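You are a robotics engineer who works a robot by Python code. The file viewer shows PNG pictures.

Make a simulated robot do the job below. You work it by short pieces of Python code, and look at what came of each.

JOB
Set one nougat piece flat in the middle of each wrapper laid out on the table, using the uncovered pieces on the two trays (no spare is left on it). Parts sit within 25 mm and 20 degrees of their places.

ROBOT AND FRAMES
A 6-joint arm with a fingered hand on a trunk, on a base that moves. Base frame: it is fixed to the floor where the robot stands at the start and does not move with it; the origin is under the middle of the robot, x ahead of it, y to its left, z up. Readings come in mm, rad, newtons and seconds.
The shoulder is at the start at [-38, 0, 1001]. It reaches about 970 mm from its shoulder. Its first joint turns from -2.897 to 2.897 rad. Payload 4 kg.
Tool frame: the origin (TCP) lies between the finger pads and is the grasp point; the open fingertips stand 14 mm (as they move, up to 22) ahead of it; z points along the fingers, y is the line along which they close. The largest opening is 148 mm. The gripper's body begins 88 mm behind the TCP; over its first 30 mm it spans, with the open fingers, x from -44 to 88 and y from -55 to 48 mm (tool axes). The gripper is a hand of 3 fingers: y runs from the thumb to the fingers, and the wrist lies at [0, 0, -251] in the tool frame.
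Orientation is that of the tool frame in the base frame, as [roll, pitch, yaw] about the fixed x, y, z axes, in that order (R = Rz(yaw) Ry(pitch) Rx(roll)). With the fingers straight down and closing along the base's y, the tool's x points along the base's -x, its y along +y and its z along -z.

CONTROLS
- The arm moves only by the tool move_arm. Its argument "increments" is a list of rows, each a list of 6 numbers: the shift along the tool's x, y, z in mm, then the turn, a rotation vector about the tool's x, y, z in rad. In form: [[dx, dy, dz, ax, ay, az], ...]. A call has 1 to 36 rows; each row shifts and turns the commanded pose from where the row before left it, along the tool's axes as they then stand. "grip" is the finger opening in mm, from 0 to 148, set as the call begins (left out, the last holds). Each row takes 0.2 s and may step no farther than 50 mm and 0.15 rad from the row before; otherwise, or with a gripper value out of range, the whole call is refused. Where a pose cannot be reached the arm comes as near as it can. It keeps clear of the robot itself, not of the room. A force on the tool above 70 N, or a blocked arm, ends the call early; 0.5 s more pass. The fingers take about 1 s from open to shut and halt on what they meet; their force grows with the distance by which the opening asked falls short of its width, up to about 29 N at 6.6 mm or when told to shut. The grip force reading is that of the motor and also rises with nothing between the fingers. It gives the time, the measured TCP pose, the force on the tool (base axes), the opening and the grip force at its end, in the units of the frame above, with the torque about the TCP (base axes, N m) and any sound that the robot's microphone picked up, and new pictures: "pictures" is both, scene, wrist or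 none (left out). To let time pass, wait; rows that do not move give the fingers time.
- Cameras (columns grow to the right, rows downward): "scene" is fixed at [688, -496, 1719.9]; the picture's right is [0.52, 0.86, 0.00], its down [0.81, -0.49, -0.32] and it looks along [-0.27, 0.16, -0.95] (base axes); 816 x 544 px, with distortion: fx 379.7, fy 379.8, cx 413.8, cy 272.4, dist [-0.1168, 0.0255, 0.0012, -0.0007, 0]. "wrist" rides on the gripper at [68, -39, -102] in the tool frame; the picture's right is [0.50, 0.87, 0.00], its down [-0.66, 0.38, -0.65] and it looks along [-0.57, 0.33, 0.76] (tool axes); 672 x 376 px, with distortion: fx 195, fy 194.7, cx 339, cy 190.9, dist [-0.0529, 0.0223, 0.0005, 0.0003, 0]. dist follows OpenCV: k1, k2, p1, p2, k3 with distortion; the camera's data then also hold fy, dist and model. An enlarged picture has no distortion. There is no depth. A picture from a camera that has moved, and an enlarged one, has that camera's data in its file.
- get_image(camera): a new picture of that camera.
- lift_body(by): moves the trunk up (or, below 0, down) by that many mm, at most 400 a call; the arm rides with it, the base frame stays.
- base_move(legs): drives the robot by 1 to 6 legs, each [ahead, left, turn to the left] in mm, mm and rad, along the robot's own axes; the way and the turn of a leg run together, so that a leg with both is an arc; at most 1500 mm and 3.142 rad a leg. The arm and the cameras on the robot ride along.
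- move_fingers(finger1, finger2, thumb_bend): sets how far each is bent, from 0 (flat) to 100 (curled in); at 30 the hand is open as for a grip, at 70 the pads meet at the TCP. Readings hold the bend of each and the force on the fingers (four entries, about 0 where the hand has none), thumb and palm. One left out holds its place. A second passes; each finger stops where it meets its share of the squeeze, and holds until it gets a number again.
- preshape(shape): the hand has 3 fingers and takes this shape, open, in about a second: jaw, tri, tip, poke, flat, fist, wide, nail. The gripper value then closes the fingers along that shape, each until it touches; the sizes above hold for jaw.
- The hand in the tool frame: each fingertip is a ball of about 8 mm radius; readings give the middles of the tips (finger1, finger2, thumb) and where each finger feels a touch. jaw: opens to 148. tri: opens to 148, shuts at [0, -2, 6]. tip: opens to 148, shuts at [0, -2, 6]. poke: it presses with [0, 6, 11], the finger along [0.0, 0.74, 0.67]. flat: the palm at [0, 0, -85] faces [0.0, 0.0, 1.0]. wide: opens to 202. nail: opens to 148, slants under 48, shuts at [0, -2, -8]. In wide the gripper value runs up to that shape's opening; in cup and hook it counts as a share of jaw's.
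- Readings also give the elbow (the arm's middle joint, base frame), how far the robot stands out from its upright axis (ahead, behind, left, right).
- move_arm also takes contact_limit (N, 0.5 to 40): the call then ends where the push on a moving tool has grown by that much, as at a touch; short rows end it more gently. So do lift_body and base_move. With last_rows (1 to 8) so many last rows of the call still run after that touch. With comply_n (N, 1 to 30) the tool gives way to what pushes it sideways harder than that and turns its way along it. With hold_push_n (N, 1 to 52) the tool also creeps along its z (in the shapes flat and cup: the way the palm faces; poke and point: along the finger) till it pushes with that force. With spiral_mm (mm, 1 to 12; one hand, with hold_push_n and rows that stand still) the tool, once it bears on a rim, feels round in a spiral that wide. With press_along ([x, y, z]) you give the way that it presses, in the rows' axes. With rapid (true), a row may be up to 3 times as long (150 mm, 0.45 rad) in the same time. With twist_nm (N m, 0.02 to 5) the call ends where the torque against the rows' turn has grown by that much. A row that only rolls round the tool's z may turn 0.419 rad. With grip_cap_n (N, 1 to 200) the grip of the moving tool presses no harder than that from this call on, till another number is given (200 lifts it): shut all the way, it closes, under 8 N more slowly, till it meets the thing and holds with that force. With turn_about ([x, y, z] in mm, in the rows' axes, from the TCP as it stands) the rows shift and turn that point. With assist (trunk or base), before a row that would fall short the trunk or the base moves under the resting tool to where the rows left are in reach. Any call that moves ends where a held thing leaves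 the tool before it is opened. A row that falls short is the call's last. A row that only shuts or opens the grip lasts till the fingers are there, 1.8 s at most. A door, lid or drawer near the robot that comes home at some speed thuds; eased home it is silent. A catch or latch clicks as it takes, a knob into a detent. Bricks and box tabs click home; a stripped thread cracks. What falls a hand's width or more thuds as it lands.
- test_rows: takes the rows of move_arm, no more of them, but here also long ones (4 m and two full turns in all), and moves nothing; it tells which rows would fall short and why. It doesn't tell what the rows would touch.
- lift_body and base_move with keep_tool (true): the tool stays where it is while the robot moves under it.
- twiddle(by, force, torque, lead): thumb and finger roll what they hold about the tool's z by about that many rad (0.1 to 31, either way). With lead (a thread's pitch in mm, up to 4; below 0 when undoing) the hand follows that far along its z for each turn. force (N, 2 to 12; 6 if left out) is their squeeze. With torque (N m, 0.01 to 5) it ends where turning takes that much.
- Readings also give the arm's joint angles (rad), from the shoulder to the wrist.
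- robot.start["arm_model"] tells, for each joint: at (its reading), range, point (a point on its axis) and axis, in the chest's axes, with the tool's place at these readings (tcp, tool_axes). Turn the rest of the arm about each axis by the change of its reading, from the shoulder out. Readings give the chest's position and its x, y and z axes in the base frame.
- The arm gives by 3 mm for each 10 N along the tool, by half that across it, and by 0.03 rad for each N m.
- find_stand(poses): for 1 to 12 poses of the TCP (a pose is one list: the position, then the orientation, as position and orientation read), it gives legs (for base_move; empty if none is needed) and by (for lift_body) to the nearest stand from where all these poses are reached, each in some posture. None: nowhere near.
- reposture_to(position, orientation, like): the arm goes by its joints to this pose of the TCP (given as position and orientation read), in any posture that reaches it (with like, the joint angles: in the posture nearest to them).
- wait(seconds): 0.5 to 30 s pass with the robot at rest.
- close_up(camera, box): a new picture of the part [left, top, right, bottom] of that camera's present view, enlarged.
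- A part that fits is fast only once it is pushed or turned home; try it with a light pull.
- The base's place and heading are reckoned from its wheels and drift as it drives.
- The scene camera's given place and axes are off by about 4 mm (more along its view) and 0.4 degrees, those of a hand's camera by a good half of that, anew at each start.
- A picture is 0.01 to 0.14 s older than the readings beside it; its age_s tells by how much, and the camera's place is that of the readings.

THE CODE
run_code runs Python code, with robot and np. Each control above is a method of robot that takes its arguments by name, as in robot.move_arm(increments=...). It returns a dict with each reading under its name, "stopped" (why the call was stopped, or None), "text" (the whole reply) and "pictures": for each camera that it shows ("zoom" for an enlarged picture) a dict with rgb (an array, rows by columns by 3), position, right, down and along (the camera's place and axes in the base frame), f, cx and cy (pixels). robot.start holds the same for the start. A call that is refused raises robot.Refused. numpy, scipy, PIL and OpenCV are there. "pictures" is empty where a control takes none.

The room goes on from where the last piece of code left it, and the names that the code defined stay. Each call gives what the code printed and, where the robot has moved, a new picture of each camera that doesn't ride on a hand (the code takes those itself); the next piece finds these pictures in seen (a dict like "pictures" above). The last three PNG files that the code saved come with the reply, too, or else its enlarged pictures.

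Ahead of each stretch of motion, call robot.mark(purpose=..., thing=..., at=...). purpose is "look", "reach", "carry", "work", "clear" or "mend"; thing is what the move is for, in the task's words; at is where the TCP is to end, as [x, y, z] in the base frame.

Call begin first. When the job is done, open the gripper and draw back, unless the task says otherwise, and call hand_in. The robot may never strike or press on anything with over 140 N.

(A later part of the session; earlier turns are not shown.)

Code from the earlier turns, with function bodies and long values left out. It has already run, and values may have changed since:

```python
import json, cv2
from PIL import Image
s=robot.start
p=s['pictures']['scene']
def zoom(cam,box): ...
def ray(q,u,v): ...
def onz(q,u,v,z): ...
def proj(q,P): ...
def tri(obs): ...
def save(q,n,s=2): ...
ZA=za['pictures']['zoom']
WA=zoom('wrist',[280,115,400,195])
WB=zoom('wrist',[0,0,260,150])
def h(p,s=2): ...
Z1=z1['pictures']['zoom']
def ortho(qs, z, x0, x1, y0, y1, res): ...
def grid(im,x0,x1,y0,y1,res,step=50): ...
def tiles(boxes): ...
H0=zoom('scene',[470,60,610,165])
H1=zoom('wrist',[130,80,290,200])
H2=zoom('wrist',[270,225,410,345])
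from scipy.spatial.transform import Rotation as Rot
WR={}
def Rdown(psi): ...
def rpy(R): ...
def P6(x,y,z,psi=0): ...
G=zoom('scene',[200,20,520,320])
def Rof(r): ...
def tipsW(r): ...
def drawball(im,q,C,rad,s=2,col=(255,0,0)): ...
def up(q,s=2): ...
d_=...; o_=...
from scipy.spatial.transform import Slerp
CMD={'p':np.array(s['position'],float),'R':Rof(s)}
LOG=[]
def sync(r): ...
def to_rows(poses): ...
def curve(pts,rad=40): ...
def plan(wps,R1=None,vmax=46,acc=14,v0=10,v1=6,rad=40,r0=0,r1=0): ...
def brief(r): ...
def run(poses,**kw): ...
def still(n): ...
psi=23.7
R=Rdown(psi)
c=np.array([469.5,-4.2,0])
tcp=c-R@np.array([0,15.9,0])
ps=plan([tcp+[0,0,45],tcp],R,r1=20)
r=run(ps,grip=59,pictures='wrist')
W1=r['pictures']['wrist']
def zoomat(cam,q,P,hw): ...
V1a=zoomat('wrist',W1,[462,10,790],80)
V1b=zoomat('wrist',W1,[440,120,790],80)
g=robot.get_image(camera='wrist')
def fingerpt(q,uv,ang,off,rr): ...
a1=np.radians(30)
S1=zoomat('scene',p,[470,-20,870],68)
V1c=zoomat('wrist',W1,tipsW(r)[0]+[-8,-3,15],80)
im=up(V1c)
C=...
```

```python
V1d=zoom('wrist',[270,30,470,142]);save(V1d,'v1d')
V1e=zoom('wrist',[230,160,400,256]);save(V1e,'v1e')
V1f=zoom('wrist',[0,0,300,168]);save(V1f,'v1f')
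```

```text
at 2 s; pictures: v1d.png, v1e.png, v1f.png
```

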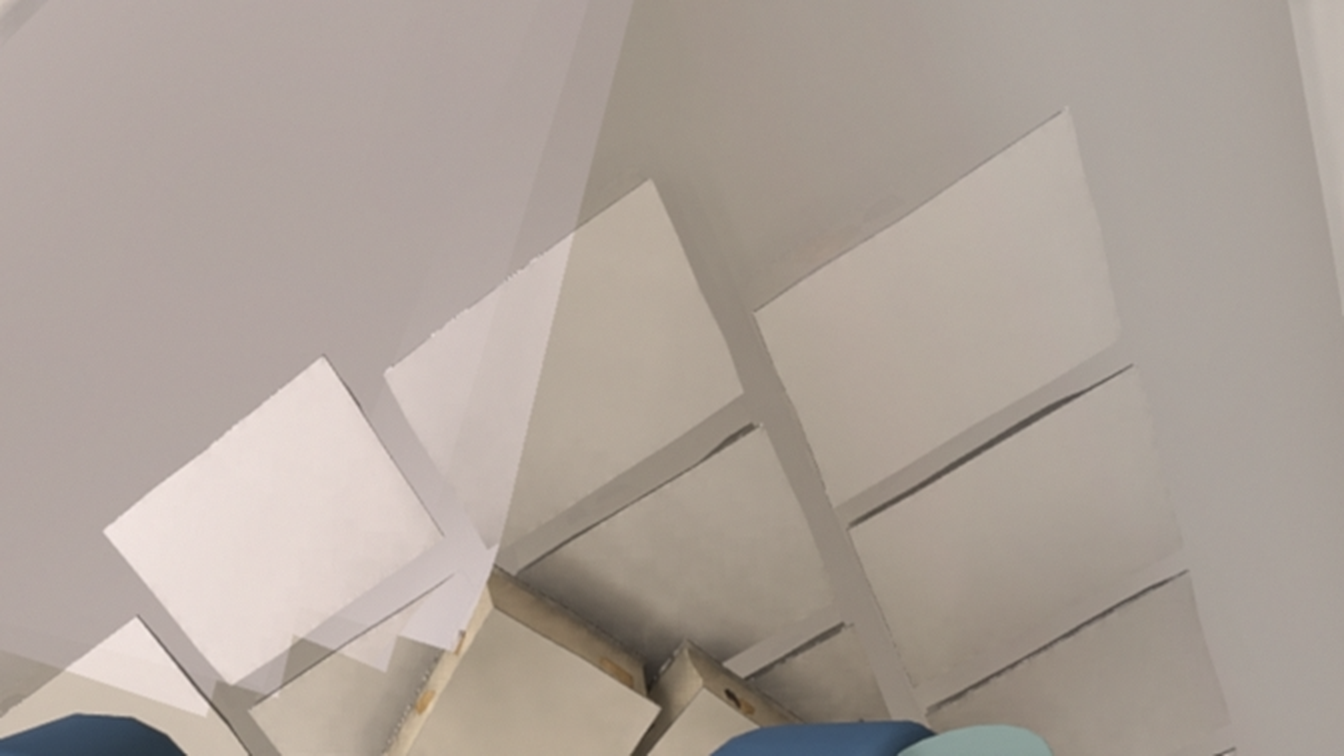

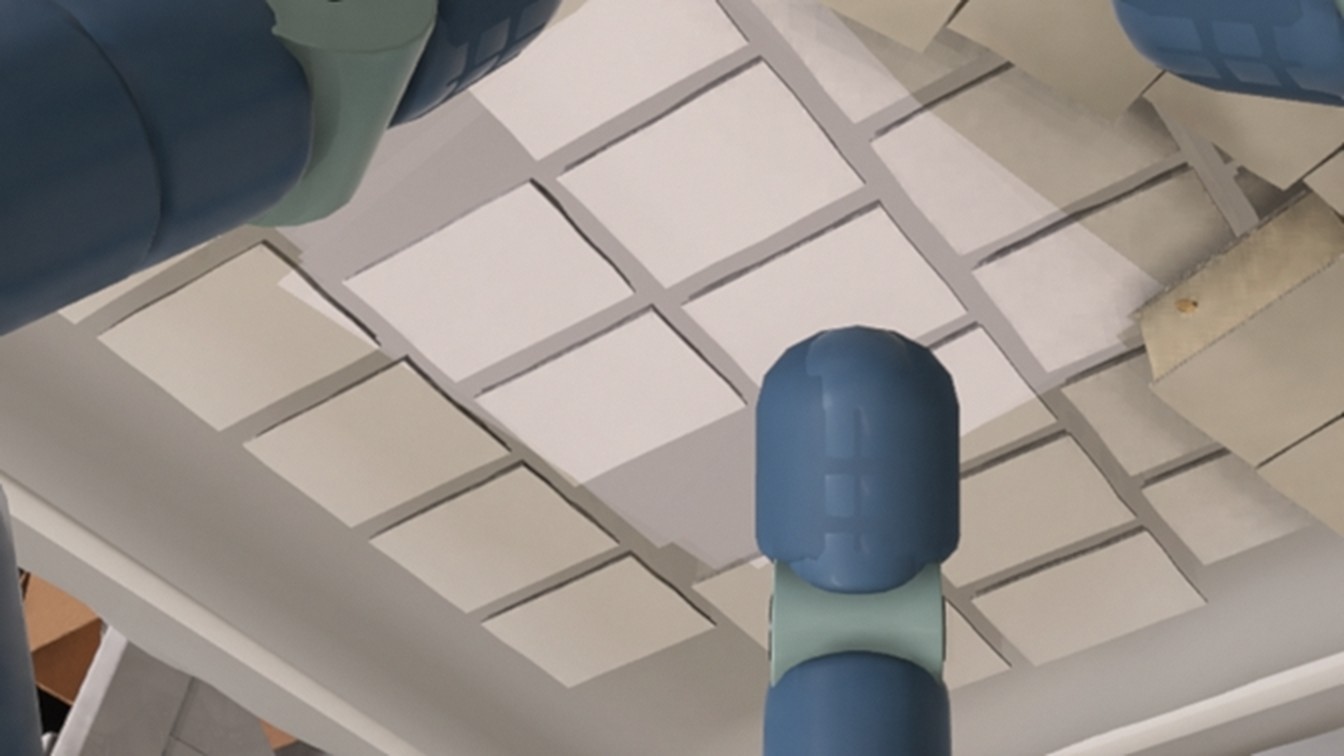

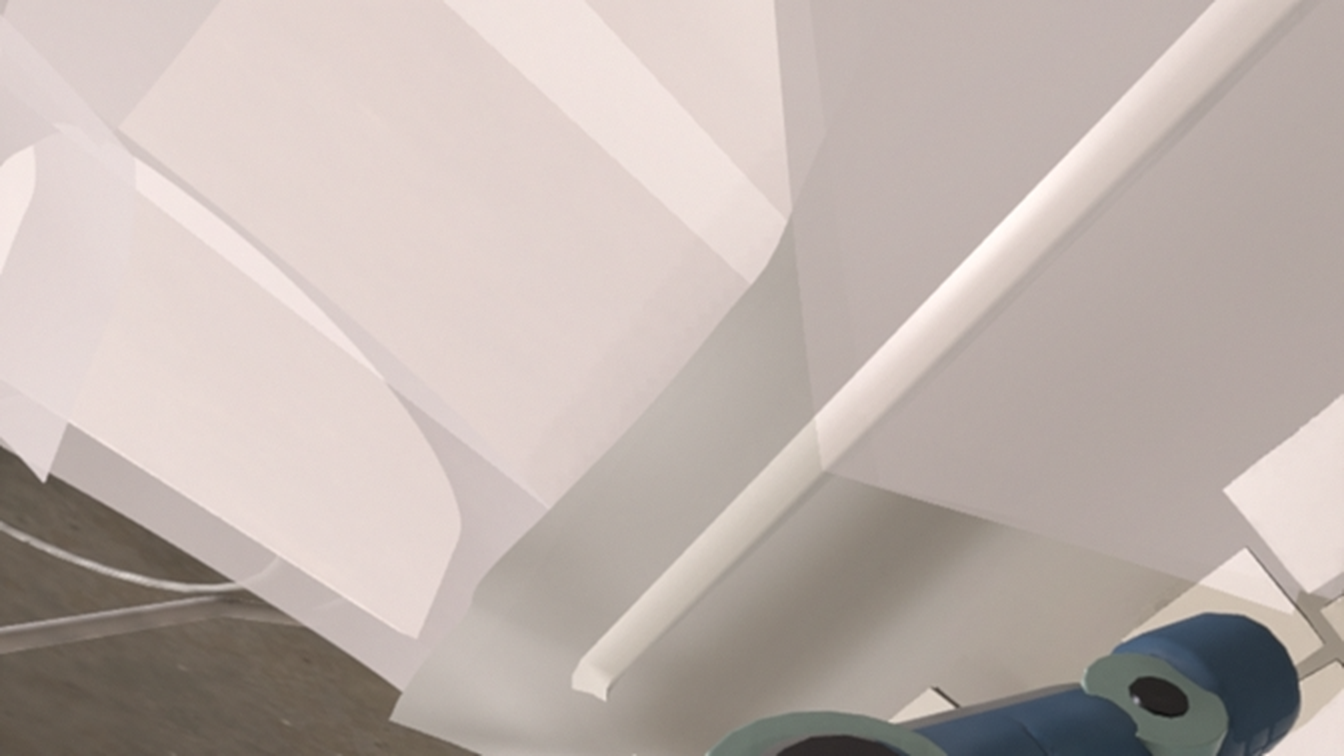

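```python
from scipy.optimize import least_squares
OBS={}
def ob(name,*a):
    for q,uv in zip(a[::2],a[1::2]): OBS.setdefault(name,[]).append((q,h(uv)))
ob('a1nl',ZA,(138,517),V1d,(1068,107),S1,(440,433));ob('a1fl',ZA,(234,664),V1d,(753,313),S1,(524,564))
ob('b1nl',ZA,(166,721),V1d,(652,179),S1,(463,615));ob('b1nr',ZA,(277,668),V1d,(744,392));ob('b1fl',ZA,(263,869),V1d,(384,374),WA,(116,81))
ob('c1nl',ZA,(251,902),V1d,(323,355),WA,(79,87),S1,(540,775));ob('c1fl',ZA,(354,1052),V1d,(104,531),WA,(12,240),S1,(631,909));ob('c1nr',ZA,(362,846),V1d,(442,535),WA,(204,155))
ob('d3nl',ZA,(668,921),WA,(317,422),V1e,(762,58),V1a,(337,477));ob('d3nr',ZA,(779,865),WA,(422,476),V1e,(864,184),V1a,(447,609))
ob('d3fr',ZA,(884,1016),WA,(346,591),V1e,(669,288),V1a,(233,719));ob('d3fl',ZA,(772,1072),WA,(245,539),V1e,(557,177))
ob('d4nl',ZA,(798,856),WA,(441,487),V1e,(879,202));ob('d4nr',ZA,(908,800),WA,(539,541),V1e,(968,310))
ob('d6nl',ZA,(1048,730),WA,(664,606),V1e,(1066,433));ob('d6nr',ZA,(1162,672),WA,(755,654),V1e,(1137,518))
ob('d7nl',ZA,(1171,666),WA,(766,661),V1e,(1144,528));ob('d7nr',ZA,(1282,612),WA,(856,706),V1e,(1207,602));ob('d7fr',ZA,(1390,759),V1e,(1031,665))
ob('B1nl',ZA,(398,785),WA,(226,194),V1a,(478,72));ob('B1nr',ZA,(463,684),WA,(365,210),V1a,(694,204))
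ob('B1fr',ZA,(630,778),WA,(362,382),V1a,(507,468));ob('B1fl',ZA,(559,884),WA,(233,370),V1a,(306,368))
ob('B7nr',ZA,(879,441),V1b,(555,317),WA,(818,438));ob('B7fr',ZA,(1014,562),V1b,(343,447),WA,(757,577));ob('B7fl',ZA,(925,646),V1b,(232,360),WA,(646,548))
ob('B9nl',ZA,(971,360),WA,(942,475),V1b,(668,408));ob('B9fl',ZA,(1108,479),WA,(877,604),V1b,(463,524));ob('B9fr',ZA,(1193,398),WA,(985,637),V1b,(552,593))
ob('B6nr',ZA,(876,185),WA,(1099,341));ob('B6fr',ZA,(1004,311),WA,(1003,484))
ob('sh1',S1,(301,579),H1,(1090,29));ob('sh2',S1,(174,932),H1,(741,89),WB,(1069,469))
OBS['W15nr']=[(Z1,(461,39)),(WB,h((1175,152)))]
ob('f1dip',S1,(698,377),V1a,(1056,303))
def isscene(q): return abs(q['position'][2]-1719.9)<.1
def camM(q): return np.array([q['right'],q['down'],q['along']],float).T
def adj(q,d):
    M=camM(q);M2=M@Rot.from_rotvec(np.radians(d[3:6])).as_matrix()
    o=dict(q);o['position']=np.array(q['position'])+M@d[:3];o['right'],o['down'],o['along']=M2.T;return o
# hinge discs: (picture, pixel, reading, finger angle, side, which)
def side(ang,v): 
    n=np.array([np.sin(ang),-np.cos(ang),0]);return n if n@np.array(v)>0 else -n
aT=-np.pi/2;a2=np.radians(150)
DISC=[(H1,(558,264),s,aT,side(aT,[1,0,0]),0),(H0,(461,903),s,aT,side(aT,[-1,0,0]),0),(H0,(1009,893),s,a2,side(a2,[0,-1,0]),0),
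(H1,(465,582),s,aT,side(aT,[1,0,0]),1),(H0,(541,794),s,aT,side(aT,[-1,0,0]),1),(H0,(1014,785),s,a2,side(a2,[0,-1,0]),1),
(V1a,(1056,303),r,a1,side(a1,[0,-1,0]),2),(S1,(698,377),r,a1,side(a1,[0,-1,0]),2),(S1,(1058,590),r,a2,side(a2,[0,-1,0]),2),
(V1b,(967,86),r,a1,side(a1,[0,-1,0]),3),(S1,(1160,530),r,a2,side(a2,[0,-1,0]),3)]
def BA(verbose=True,x0=None):
    keys=sorted({tuple(np.round(q['position'],1)) for o in OBS.values() for q,_ in o if not isscene(q)})
    def cam(q,x):
        if isscene(q): return adj(q,x[:6])
        k=keys.index(tuple(np.round(q['position'],1)));return adj(q,x[6:12]+x[22+6*k:28+6*k])
    def res(x,out=None):
        e=[x[:6]/[3,3,5,.3,.3,.3],x[6:12]/[1.7,1.7,1.7,.2,.2,.2],x[22:]/np.tile([.25,.25,.25,.04,.04,.04],len(keys)),(x[20:22]-[9,10])/1.5]
        for n,o in OBS.items():
            oo=[(cam(q,x),*uv) for q,uv in o];P,_=tri(oo)
            ee=np.concatenate([proj(c,P)-[u,v] for c,u,v in oo]);e.append(ee/.7)
            if out is not None: out[n]=(P,ee)
        for q,uv,rr,ang,n,k in DISC:
            P=x[12+2*k]*np.array([np.cos(ang),np.sin(ang),0])+[0,0,x[13+2*k]]+n*x[20+k%2]
            P=np.array(rr['position'])+Rof(rr)@P;c=cam(q,x)
            e.append((proj(c,P)-h(uv))*np.linalg.norm(P-c['position'])/q['f']/.7)
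        return np.concatenate(e)
    x=np.zeros(22+6*len(keys));x[12:22]=[80,-16,69,-47,47,-12,58,-44,9,10]
    so=least_squares(res,x,loss='soft_l1');out={};res(so.x,out)
    sd=np.sqrt(np.diag(np.linalg.inv(so.jac.T@so.jac)))
    print('scene',so.x[:6].round(2),sd[:6].round(2));print('wrist',so.x[6:12].round(2),sd[6:12].round(2));print(so.x[12:22].round(1),so.cost)
    if verbose:
        for n,(P,ee) in out.items(): print(n,P.round(1),abs(ee).max().round(1))
    return so.x,out
X,PT=BA()
def cal(q): return adj(q,X[:6] if isscene(q) else X[6:12])
```

```text
scene [-0.29  2.13 -2.45 -0.37 -0.46 -0.02] [2.05 2.86 3.32 0.15 0.14 0.13]
wrist [ 0.85  1.48  1.24  0.19 -0.12 -0.  ] [0.76 1.59 1.75 0.12 0.14 0.15]
[ 78.5 -18.1  66.6 -49.6  47.2 -13.2  57.5 -45.8   8.9  10. ] 65.59705896174347
a1nl [375.3 -30.8 767.4] 1.0
a1fl [414.9 -33.9 767.7] 0.4
b1nl [417.9 -53.2 765.5] 0.4
b1nr [420.1 -26.1 766.5] 0.8
b1fl [457.1 -56.1 766.5] 0.5
c1nl [462.1 -62.4 766.3] 0.4
c1fl [501.4 -64.2 766.8] 0.5
c1nr [463.4 -35.  765.9] 1.1
d3nl [511.   10.5 766.2] 1.2
d3nr [512.7  38.2 766.1] 0.7
d3fr [551.8  35.8 767. ] 1.5
d3fl [549.9   8.1 766.9] 0.5
d4nl [513.2  43.1 765.6] 0.7
d4nr [514.9  70.6 766.2] 1.0
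d6nl [517.3 106.9 765.8] 0.6
d6nr [519.  135.4 766.1] 1.5
d7nl [519.1 138.3 766.6] 0.3
d7nr [520.9 167.6 765.6] 0.4
d7fr [560.6 163.6 767.4] 0.6
B1nl [460.1 -28.1 782.9] 0.5
B1nr [448.7  -2.8 783.9] 1.4
B1fr [484.6  12.8 785.6] 0.8
B1fl [496.2 -12.6 784.2] 1.9
B7nr [448.1 106.6 784.3] 1.2
B7fr [486.2 113.7 785. ] 1.4
B7fl [491.7  86.8 784.1] 2.8
B9nl [442.2 136.2 783.9] 0.9
B9fl [479.9 144.1 783.5] 1.5
B9fr [474.6 171.6 783.9] 1.1
B6nr [397.6 145.  784.3] 0.1
B6fr [436.9 149.1 784.7] 0.3
sh1 [392.1 -85.4 774.1] 0.6
sh2 [ 453.  -163.3  776.2] 0.4
W15nr [ 354.9 -159.1  745.5] 1.2
f1dip [423.7 -18.6 859.6] 0.2
at 2 s; pictures: none, as the robot has not moved
```

```python
def quad(q,uvs,z,s_=2):
    c=cal(q);P=np.array([onz(c,*h(uv,s_),z) for uv in uvs]) # nl,nr,fr,fl
    a=(P[3]-P[0])+(P[2]-P[1]);b=(P[1]-P[0])+(P[2]-P[3])
    ang=np.degrees(np.arctan2(a[1],a[0]));ang2=np.degrees(np.arctan2(b[1],b[0]))-90
    return P.mean(0).round(1),round((ang*2+ang2)/3,1),round(np.linalg.norm(a)/2,1),round(np.linalg.norm(b)/2,1)
b1=quad(V1a,[(478,72),(694,204),(507,468),(306,368)],784.2);print(b1)
c_=cal(V1a)
for top,bot in (((694,204),(674,141)),((478,72),(480,20)),((749,176),(728,116))):
    P=onz(c_,*h(top),784.2);zs=np.arange(755,780,.1);e=[np.linalg.norm(proj(c_,[P[0],P[1],z])-h(bot)) for z in zs];print(zs[np.argmin(e)].round(1),min(e).round(1))
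R=Rdown(b1[1]);tcp=b1[0]-R@np.array([0,16.5,0]);tcp[2]=804
r=run(plan([tcp+[0,0,15],tcp],R),grip=70,pictures='wrist')
W2=r['pictures']['wrist'];V2=zoomat('wrist',W2,b1[0]+[0,0,5],100);save(V2,'v')
```

```text
(array([473.1,  -7.8, 784.2]), np.float64(23.7), np.float64(39.8), np.float64(27.8))
766.8 1.4
768.6 2.1
767.5 0.2
t 3.1 stop None pos [476.5, -20.6, 801.9] err [-3.2  2.3 -2.1] rot [-0.01  0.25 -0.  ] F [-0.3, -0.4, 0.0] w 69.1 ff 0.1 [0.0, 0.1, 0.1, 0.0, 0.1, 0.1] [[37.0, 20.6, 6.4], [-37.7, 20.8, 5.8], [0.1, -42.4, 5.6]] {}
at 3 s; pictures: scene, v.png
```

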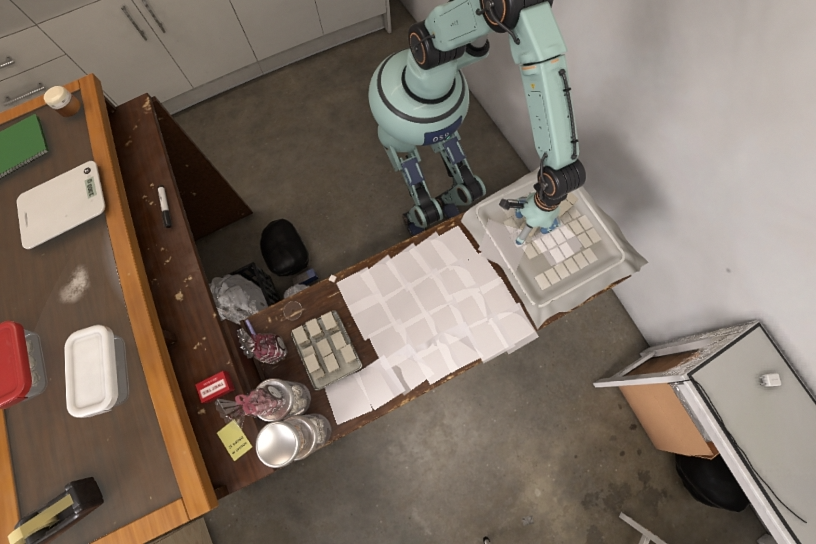

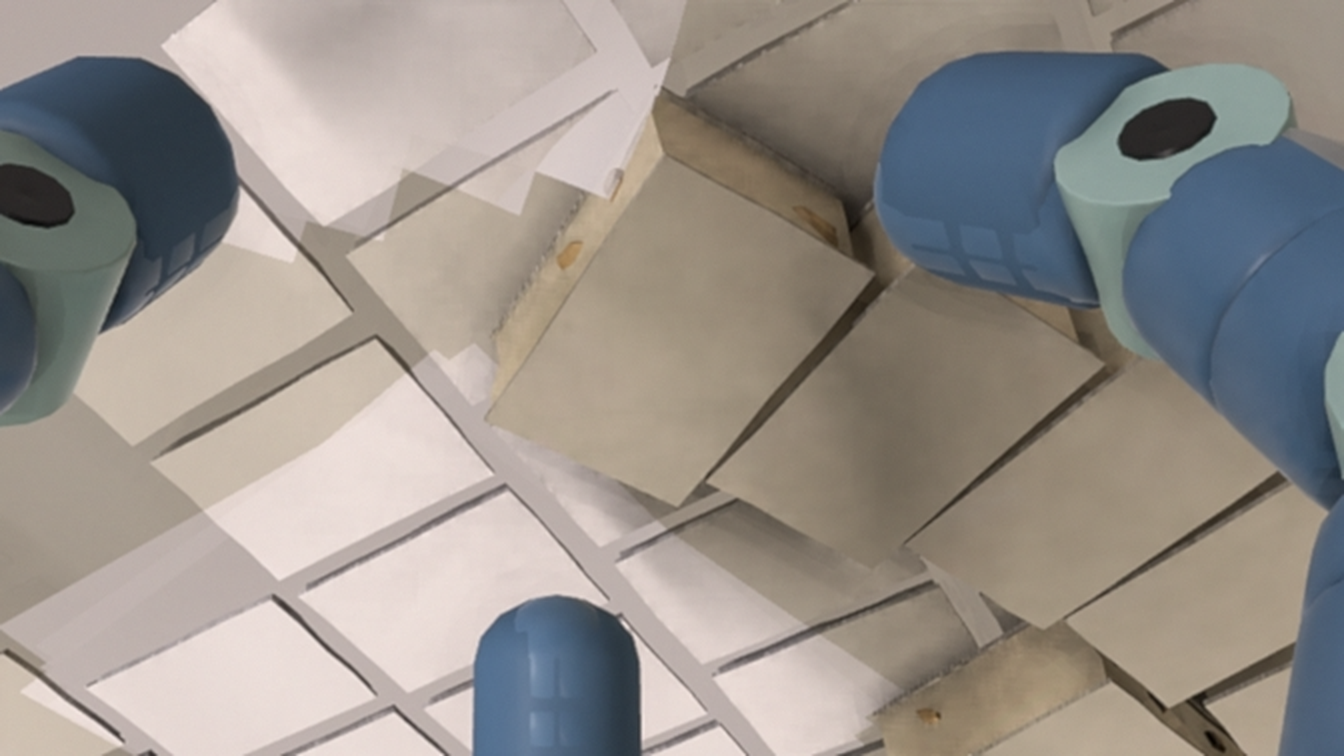

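```python
ob('B1nl',V2,(662,152));ob('B1nr',V2,(875,274));ob('B1fr',V2,(680,506));ob('B1fl',V2,(485,420));ob('c1fl',V2,(162,45));ob('c1nr',V2,(594,50))
ob('d3nl',V2,(509,491));ob('d3fl',V2,(299,596));ob('d3fr',V2,(408,692))
X,PT=BA(False)
for k in ('B1nl','B1nr','B1fr','B1fl','c1fl','c1nr','d3nl','W15nr'): print(k,PT[k][0].round(1),PT[k][1].round(1))
zt=np.mean([PT[k][0][2] for k in ('B1nl','B1nr','B1fr','B1fl')])
b1=quad(V2,[(662,152),(875,274),(680,506),(485,420)],zt);print(b1)
print(quad(V2,[(905,268),(1106,370),(873,570),(706,482)],zt))
```

```text
scene [-0.69  3.33 -2.16 -0.3  -0.41 -0.08] [2.05 3.13 3.12 0.16 0.14 0.13]
wrist [ 0.53  1.42  1.03  0.14 -0.05  0.03] [0.6  1.52 1.64 0.11 0.11 0.14]
[ 78.5 -18.3  66.7 -49.8  47.3 -13.8  57.6 -46.2   8.9  10. ] 73.7282165753241
B1nl [460.  -27.7 783. ] [-0.  -0.3  0.  -0.1 -0.7  0.3  0.4 -0.3]
B1nr [448.8  -2.3 784.2] [ 1.3  0.  -0.8 -0.1  0.5 -0.9  1.2 -1.1]
B1fr [484.5  13.3 785.5] [-0.3  0.4 -0.2 -0.3  0.7 -0.1  0.3  1.1]
B1fl [496.  -12.1 784.5] [ 2.  -1.2 -0.4 -1.  -0.8 -1.1 -1.  -0.7]
c1fl [501.3 -63.6 766.8] [ 0.1  0.1 -0.1  0.2  0.1 -0.4 -0.2 -0.5 -0.7  0.2]
c1nr [463.3 -34.5 766. ] [-1.1  0.1  0.2  0.8  0.1  0.4  0.3  0.3]
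d3nl [510.9  11.  766.4] [ 0.2 -0.5 -0.1 -0.1  0.2  1.2 -0.2 -0.9 -0.4 -0.6]
W15nr [ 354.9 -158.6  745.4] [-0.5 -0.2  0.4  1.2]
(array([472.7,  -6.7, 784.3]), np.float64(24.0), np.float64(39.5), np.float64(27.9))
(array([457.8,  19.1, 784.3]), np.float64(21.4), np.float64(37.9), np.float64(28.5))
at 3 s; pictures: none, as the robot has not moved
```

```python
def err(r): return np.array(r['position'])-CMD['p']
R=Rdown(b1[1]);des=b1[0]-R@np.array([0,16.3,0]);e=err(r)
tg=des-e;tg[2]=779-e[2]
ps=[(np.r_[tg[:2],z],R) for z in (799,794,790,787.5,785,783,781)]
ps.append((np.r_[tg[:2],783.],R))
r=run(ps,contact_limit=2.5,last_rows=1,pictures='wrist');print(des,r['text'])
V3=zoomat('wrist',r['pictures']['wrist'],b1[0],110);save(V3,'v')
```

```text
t 5.1 stop None pos [481.1, -22.5, 782.3] err [-1.5  1.4 -0.7] rot [ 0.04  0.14 -0.3 ] F [-0.4, 0.2, 0.6] w 69.1 ff 0.1 [0.1, 0.0, 0.0, 0.1, 0.1, 0.1] [[37.0, 20.6, 6.4], [-37.7, 20.8, 5.8], [0.1, -42.4, 5.6]] {}
[479.32980728 -21.59079096 784.3       ] clock: 5.1
position: [481.1, -22.5, 782.3]
orientation: [3.14, -0.002, -2.728]
force: [-0.4, 0.2, 0.6]
torque: [0.0, -0.02, -0.02]
grip_width: 69.1
finger_force: 0.1
shape: jaw
bend: [51.0, 51.0, 51.0]
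finger forces: [0.1, 0.0, 0.0, 0.1, 0.1, 0.1]
fingertips: [[37.0, 20.6, 6.4], [-37.7, 20.8, 5.8], [0.1, -42.4, 5.6]]
joint angles: [0.049, 0.48, 0.0, 1.749, 0.016, 0.717, -2.044]
elbow: [226.9, -9.9, 1269.4]
joints allow a turn about the tool's z of: [5.061, -0.873]
trunk travel left (down, up): [-150.0, 167.0]
robot x, y, heading: [2.1, 0.5, -0.001]
stands out: [534.0, 316.0, 356.0, 260.0]
chest position: [-66.5, 0.2, 1006.9]
chest axes: [[0.9806, 0.0, -0.1959], [0.0, 1.0, 0.0], [0.1959, 0.0, 0.9806]]
at 5 s; pictures: scene, v.png
```

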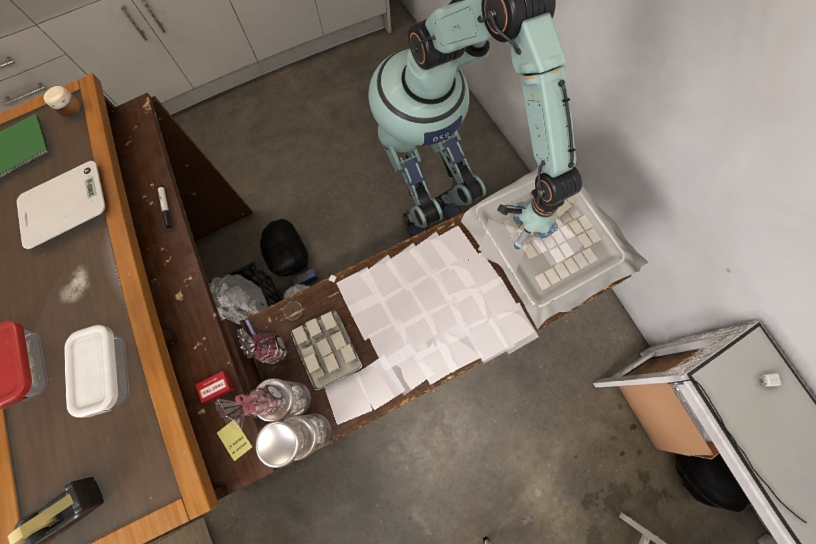

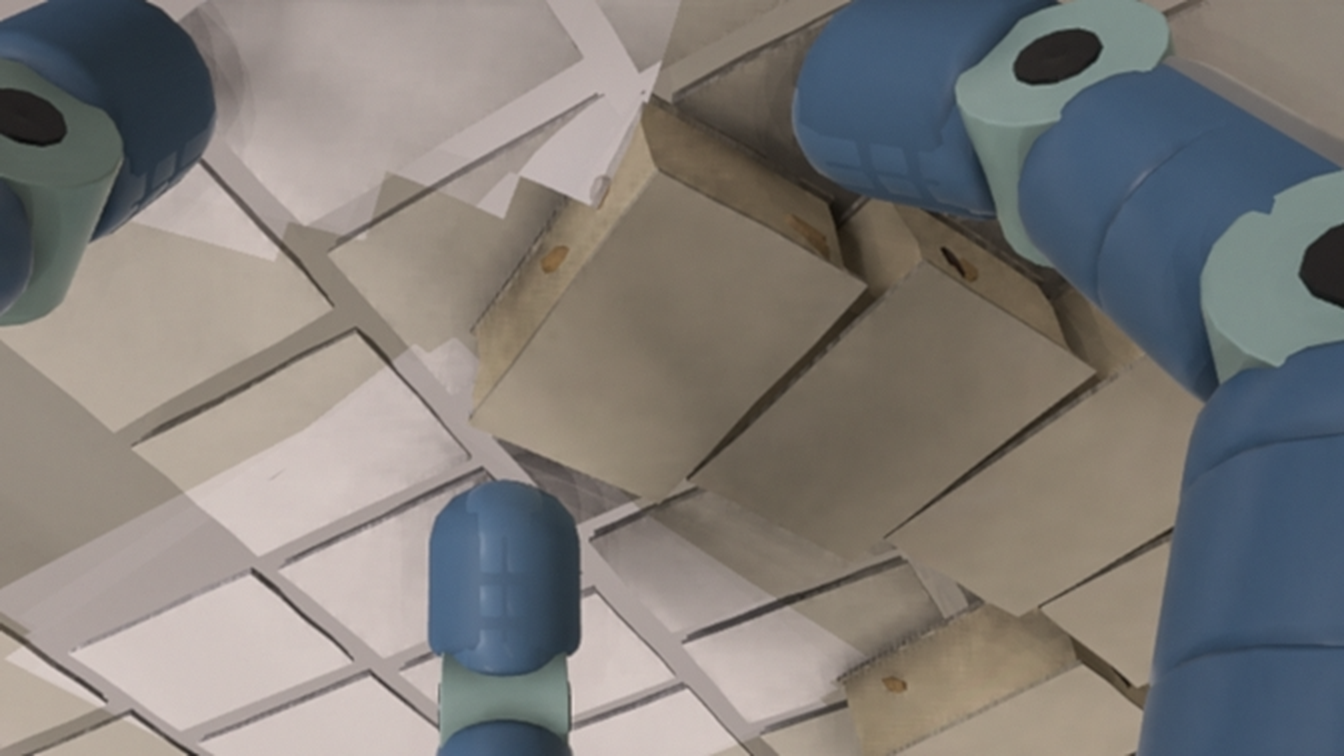

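```python
r=run(still(1),grip=40,grip_cap_n=10,pictures='wrist');print(r['text'])
V4=zoomat('wrist',r['pictures']['wrist'],b1[0],110);save(V4,'v')
```

```text
t 6.4 stop None pos [481.2, -22.5, 782.1] err [-1.4  1.4 -0.9] rot [ 0.04  0.14 -0.3 ] F [-0.5, -0.5, -0.7] w 40.2 ff 0.1 [7.0, 7.0, 0.0, 0.0, 0.1, 0.1] [[25.6, 10.0, 5.3], [-25.5, 10.3, 5.1], [-0.2, -19.2, 2.0]] {'touch': [[20.1, 10.7, 4.5], [-19.7, 9.6, 6.0], None]}
clock: 6.4
position: [481.2, -22.5, 782.1]
orientation: [3.14, -0.002, -2.728]
force: [-0.5, -0.5, -0.7]
mean force: [0.04, 0.23, 0.2]
torque: [-0.03, -0.02, -0.01]
grip_width: 40.2
finger_force: 0.1
shape: jaw
bend: [60.0, 60.0, 61.0]
finger forces: [7.0, 7.0, 0.0, 0.0, 0.1, 0.1]
fingertips: [[25.6, 10.0, 5.3], [-25.5, 10.3, 5.1], [-0.2, -19.2, 2.0]]
touch: [[20.1, 10.7, 4.5], [-19.7, 9.6, 6.0], -]
joint angles: [0.049, 0.48, 0.0, 1.749, 0.016, 0.717, -2.044]
elbow: [226.9, -9.9, 1269.4]
joints allow a turn about the tool's z of: [5.061, -0.873]
trunk travel left (down, up): [-150.0, 167.0]
robot x, y, heading: [2.1, 0.5, -0.001]
stands out: [531.0, 316.0, 356.0, 260.0]
chest position: [-66.4, 0.2, 1006.9]
chest axes: [[0.9806, 0.0, -0.196], [0.0, 1.0, 0.0], [0.196, 0.0, 0.9806]]
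at 6 s; pictures: scene, v.png
```

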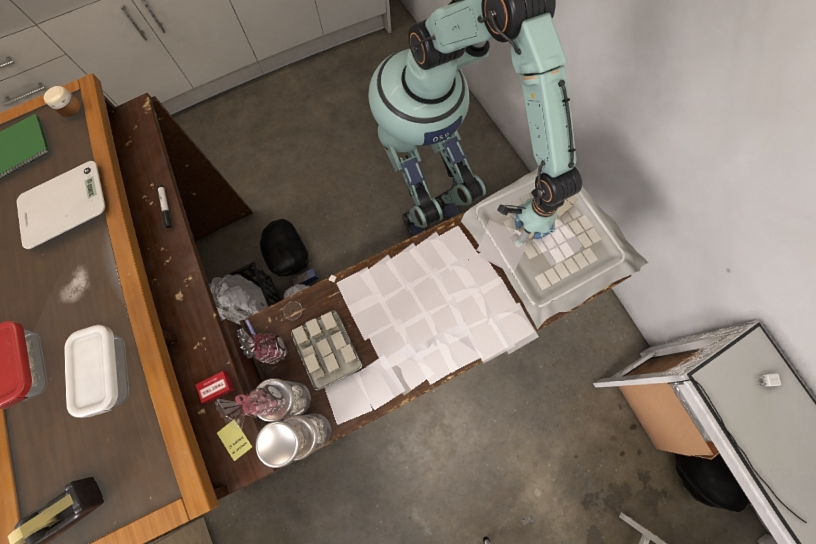

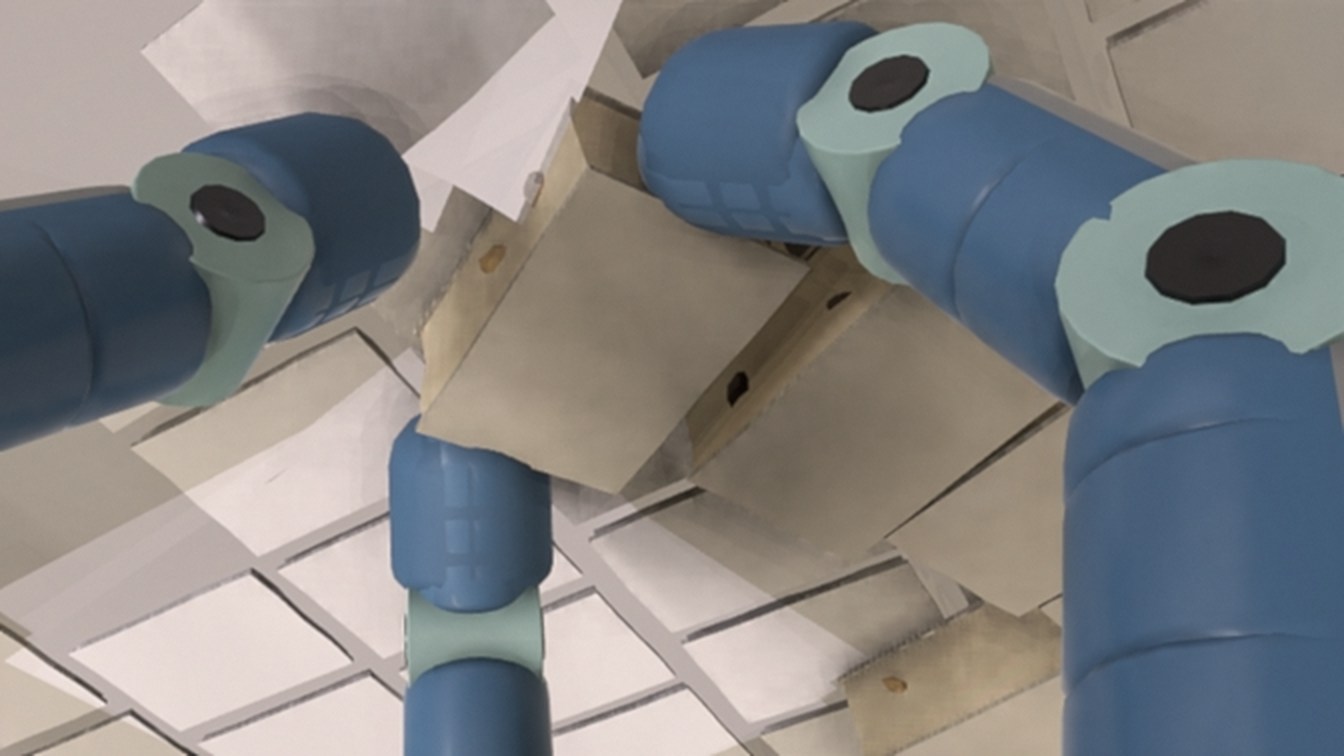

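```python
PL,PW,PH=39.5,27.9,16.7
CORN=np.array([[-1,-1],[-1,1],[1,1],[1,-1]])*[PL/2,PW/2]
def pnp(q,uvs,x0,s_=2):
    c=cal(q)
    def f(x):
        Rm=Rot.from_euler('xyz',x[3:],degrees=True).as_matrix()
        return (proj(c,x[:3]+np.c_[CORN,np.zeros(4)]@Rm.T)-np.array([h(u,s_) for u in uvs])).ravel()
    so=least_squares(f,x0);return so.x.round(1),abs(so.fun).max().round(1)
x,e=pnp(V4,[(583,168),(808,267),(618,494),(418,430)],[473,-10,784,0,0,24]);print(x,e)
print('in tool',Rof(r).T@(x[:3]-r['position']))
ZT=747.
WR0=dict(WR);cs=cal(p)
def recal(xy,z0,z1):
    uv=proj(p,[xy[0],xy[1],z0]);return onz(cs,*uv,z1)
for k,(c,a,xy) in WR0.items():
    q4=np.array([recal(v,758,ZT)[:2] for v in xy]);WR[k]=(q4.mean(0),a,q4)
print({k:v[0].round(0).tolist() for k,v in WR.items()})
# check against the first wrist view
im=up(WB);cw=cal(WB)
for k,(c,a,q4) in WR.items():
    uv=(proj(cw,np.c_[q4,np.full(4,ZT)])+.5)*2-.5
    cv2.polylines(im,[uv.astype(np.int32)],True,(255,0,0),1,cv2.LINE_AA)
Image.fromarray(im).save('v.png')
```

```text
[477.3 -12.  783.2  -2.9  -1.   26.1] 0.5
in tool [-0.6466029  11.18382606 -1.08348483]
{'11': [382.0, -488.0], '12': [388.0, -416.0], '13': [393.0, -339.0], '14': [396.0, -267.0], '15': [406.0, -206.0], '21': [455.0, -492.0], '22': [479.0, -412.0], '23': [483.0, -328.0], '24': [493.0, -257.0], '25': [508.0, -193.0], '31': [549.0, -483.0], '32': [567.0, -408.0], '33': [576.0, -334.0], '34': [569.0, -261.0], '35': [589.0, -194.0], '41': [608.0, -646.0], '42': [614.0, -560.0], '43': [621.0, -484.0], '44': [635.0, -407.0], '45': [640.0, -344.0], '46': [662.0, -261.0], '47': [676.0, -194.0]}
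at 6 s; pictures: v.png
```

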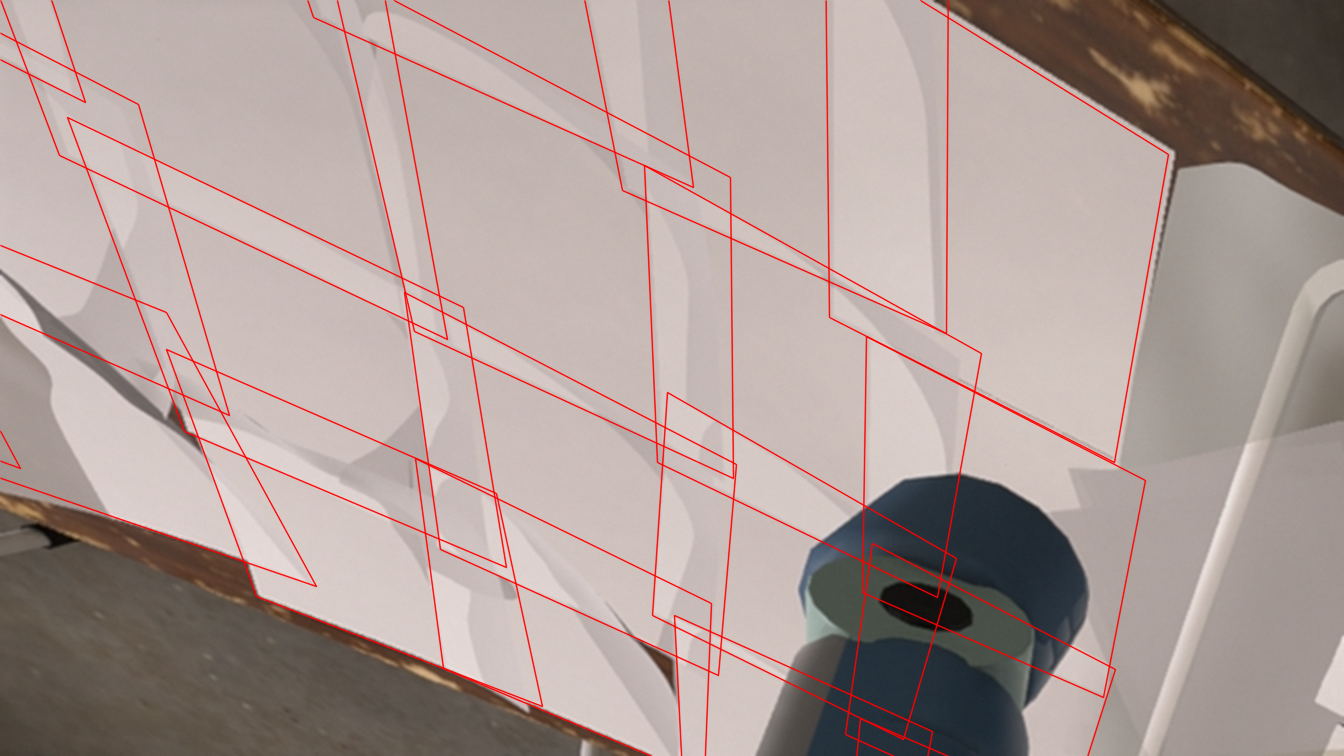

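```python
def carry(k,off,dpsi,zgrip,thing=None,zc=835,flip=0,zs=None,shift=(0,0),via=None):
    """off: piece centre in the tool frame; dpsi: piece yaw minus hand yaw; zgrip: TCP height over the piece's underside"""
    c,a,_=WR[k];R=Rdown(a-dpsi+flip);zs=ZT+1 if zs is None else zs
    t=np.r_[c+np.array(shift),0]-R@np.array([off[0],off[1],0]);t[2]=zs+zgrip
    robot.mark(purpose='carry',thing='nougat piece to its wrapper',at=[float(v) for v in t])
    p0=CMD['p'];up_=np.r_[p0[:2],zc];dn=np.r_[t[:2],zc-10]
    ps=plan([up_]+(via or [])+[dn,t+[0,0,9]],R,rad=35,r0=22,r1=22,v0=8)
    r=run(ps);return r,t,R
def setdown(r,t,R,lim=2.0,depth=5):
    e=err(r)*.7;tg=t-e;z0=CMD['p'][2]
    zz=np.arange(z0-3,tg[2]-depth-.1,-2.5)
    return run([(np.r_[tg[:2],z],R) for z in zz],contact_limit=lim,pictures='wrist')
r,t,R=carry('35',(-.6,11.2),2.4,15.3)
print(t)
if not r['stopped']:
    r=setdown(r,t,R);print(r['text'])
    V=zoomat('wrist',r['pictures']['wrist'],np.r_[WR['35'][0],760],150);save(V,'v')
```

```text
t 8.7 stop None pos [584.8, -205.0, 769.4] err [-2.   0.1 -2.9] rot [-0.02  0.12 -0.21] F [0.0, -1.1, 0.0] w 41.5 ff 0.0 [6.1, 6.2, 0.0, 0.0, 0.1, 0.1] [[25.9, 14.2, 6.2], [-26.2, 14.4, 5.9], [0.3, -26.8, 6.4]] {'touch': [[19.8, 13.3, 5.5], [-20.1, 13.8, 6.5], None]}
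[ 586.76390421 -205.0709439   763.3       ]
t 9.9 stop None pos [586.8, -205.9, 760.4] err [-1.3 -0.8 -1.4] rot [-0.02  0.12 -0.21] F [0.4, -0.3, -0.4] w 40.9 ff 0.0 [8.0, 8.0, 0.0, 0.1, 0.0, 0.0] [[25.9, 14.8, 5.6], [-26.2, 14.4, 5.9], [0.3, -26.8, 6.4]] {'touch': [[20.3, 14.7, 5.3], [-19.8, 14.5, 5.7], None]}
clock: 9.9
position: [586.8, -205.9, 760.4]
orientation: [-3.141, -0.002, 3.016]
force: [0.4, -0.3, -0.4]
torque: [0.0, -0.01, 0.01]
grip_width: 40.9
finger_force: 0.0
shape: jaw
bend: [58.0, 58.0, 59.0]
finger forces: [8.0, 8.0, 0.0, 0.1, 0.0, 0.0]
fingertips: [[25.9, 14.8, 5.6], [-26.2, 14.4, 5.9], [0.3, -26.8, 6.4]]
touch: [[20.3, 14.7, 5.3], [-19.8, 14.5, 5.7], -]
joint angles: [0.325, 0.85, 0.0, 1.08, 0.072, 1.025, -1.803]
elbow: [288.2, -97.3, 1160.4]
joints allow a turn about the tool's z of: [4.712, -1.222]
trunk travel left (down, up): [-150.0, 167.0]
robot x, y, heading: [2.1, 0.5, -0.001]
stands out: [653.0, 316.0, 356.0, 275.0]
chest position: [-66.4, 0.2, 1006.9]
chest axes: [[0.9806, 0.0, -0.1961], [0.0, 1.0, 0.0], [0.1961, 0.0, 0.9806]]
at 10 s; pictures: scene, v.png
```

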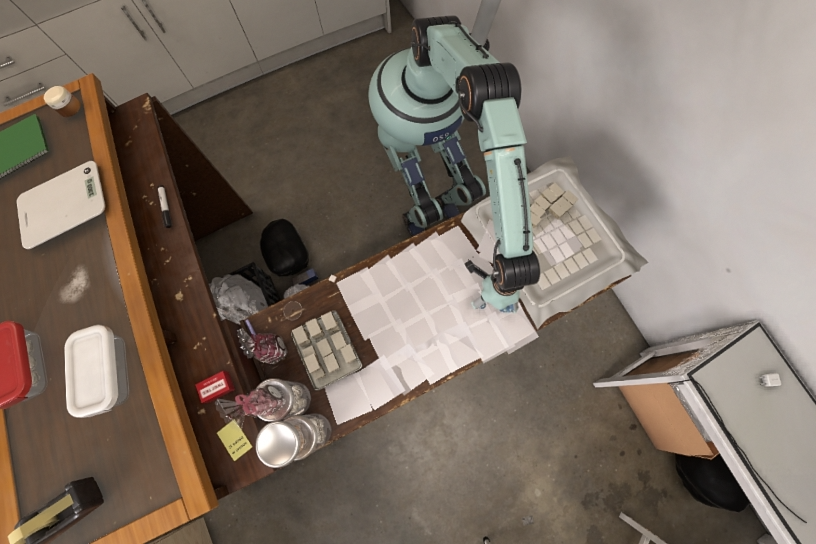

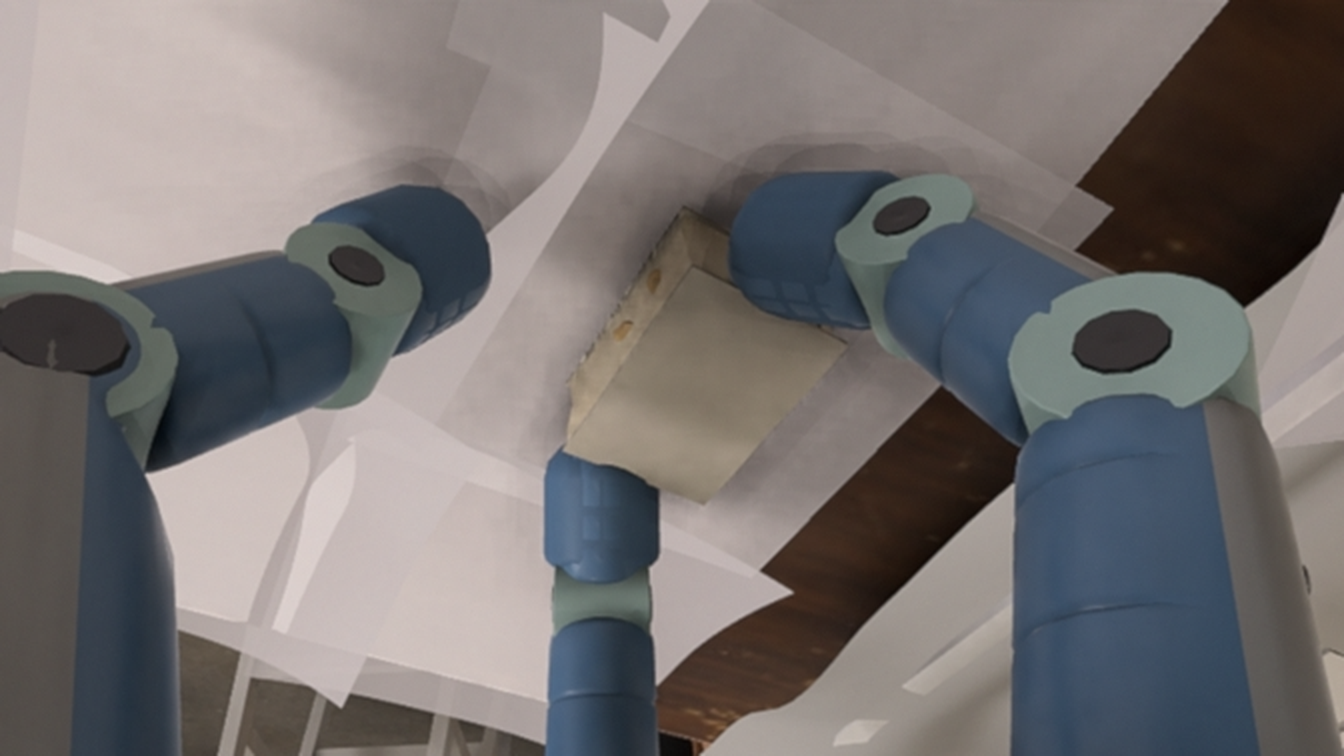

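```python
x,e=pnp(V,[(692,265),(847,346),(706,504),(565,450)],[588,-192,761,0,0,-4]);print(x,e,'in tool',Rof(r).T@(x[:3]-r['position']))
def opx(c,r_): # ortho pixel -> raw scene pixel
    return tuple(proj(p,[310+.4*r_,-740+.4*c,758]))
print(tri([(cs,*opx(1509,576)),(cal(V),*h((1113,208)))]))
print(tri([(cs,*opx(1515,788)),(cal(V),*h((794,593)))]))
p0=CMD['p'].copy()
r=run([(p0-[0,0,d],R) for d in (2,4,6,8,10)],contact_limit=2.0,pictures='wrist');print(r['text'])
V=zoomat('wrist',r['pictures']['wrist'],np.r_[WR['35'][0],760],150);save(V,'v')
```

```text
[ 591.9 -186.8  759.8    0.8   -1.8   -6. ] 0.8 in tool [-2.66850669 19.58874981  0.58305494]
(array([ 542.40071675, -145.81802769,  752.66043956]), [np.float64(0.42805474489861456), np.float64(0.42805474489865286)])
(array([ 628.56414098, -147.01848142,  760.9704315 ]), [np.float64(0.5900389912041477), np.float64(0.590038991204134)])
t 12.3 stop stopped in row 3: the force on the tool changed by as much as was asked; the commanded pose now lies on the row's line, as far along as the tool got pos [586.7, -206.0, 760.0] err [-1.4 -0.9  8.2] rot [-0.02  0.12 -0.21] F [-0.3, -0.1, -0.2] w 40.6 ff 0.2 [11.4, 11.5, 0.0, 0.1, 0.1, 0.1] [[24.8, 14.4, 5.9], [-25.0, 13.8, 6.0], [0.3, -26.8, 6.4]] {'touch': [[19.8, 14.3, 6.0], [-20.0, 13.6, 6.0], None]}
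clock: 12.3
position: [586.7, -206.0, 760.0]
orientation: [-3.141, -0.002, 3.016]
force: [-0.3, -0.1, -0.2]
torque: [0.03, 0.01, 0.02]
grip_width: 40.6
finger_force: 0.2
shape: jaw
bend: [59.0, 59.0, 59.0]
finger forces: [11.4, 11.5, 0.0, 0.1, 0.1, 0.1]
fingertips: [[24.8, 14.4, 5.9], [-25.0, 13.8, 6.0], [0.3, -26.8, 6.4]]
touch: [[19.8, 14.3, 6.0], [-20.0, 13.6, 6.0], -]
joint angles: [0.325, 0.85, 0.0, 1.08, 0.073, 1.025, -1.803]
elbow: [288.2, -97.3, 1160.4]
joints allow a turn about the tool's z of: [4.712, -1.222]
trunk travel left (down, up): [-150.0, 167.0]
robot x, y, heading: [2.1, 0.5, -0.001]
stands out: [652.0, 316.0, 356.0, 275.0]
chest position: [-66.5, 0.2, 1006.9]
chest axes: [[0.9806, 0.0, -0.196], [0.0, 1.0, 0.0], [0.196, 0.0, 0.9806]]
stopped in row 3: the force on the tool changed by as much as was asked; the commanded pose now lies on the row's line, as far along as the tool got
at 12 s; pictures: scene, v.png
```

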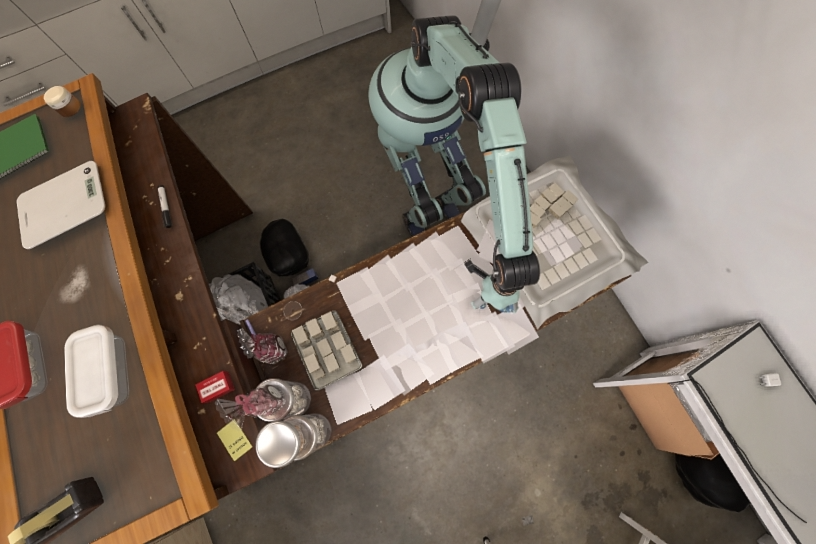

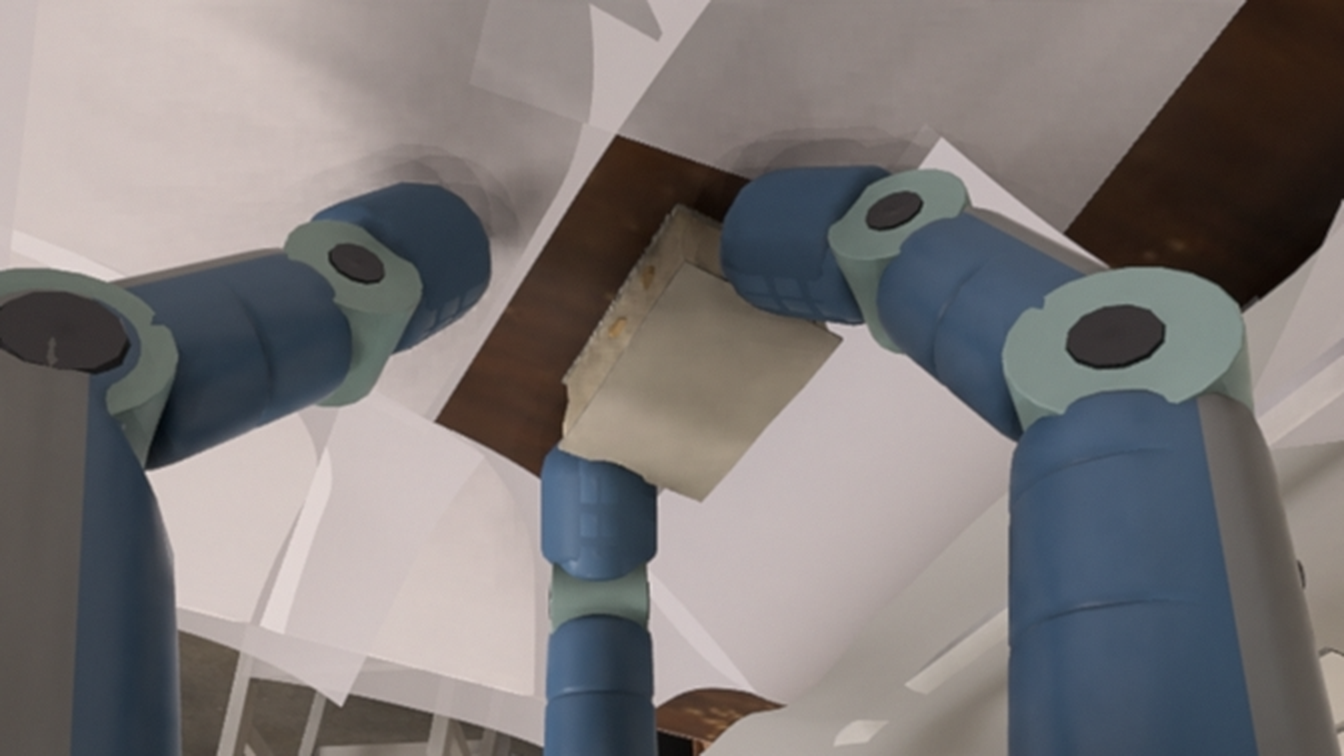

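```python
Wn=r['pictures']['wrist'];save(Wn,'w')
S2=zoom('scene',[440,260,576,372]);save(S2,'s')
Va=zoom('wrist',[250,130,520,290]);save(Va,'va')
```

```text
at 13 s; pictures: w.png, s.png, va.png
```

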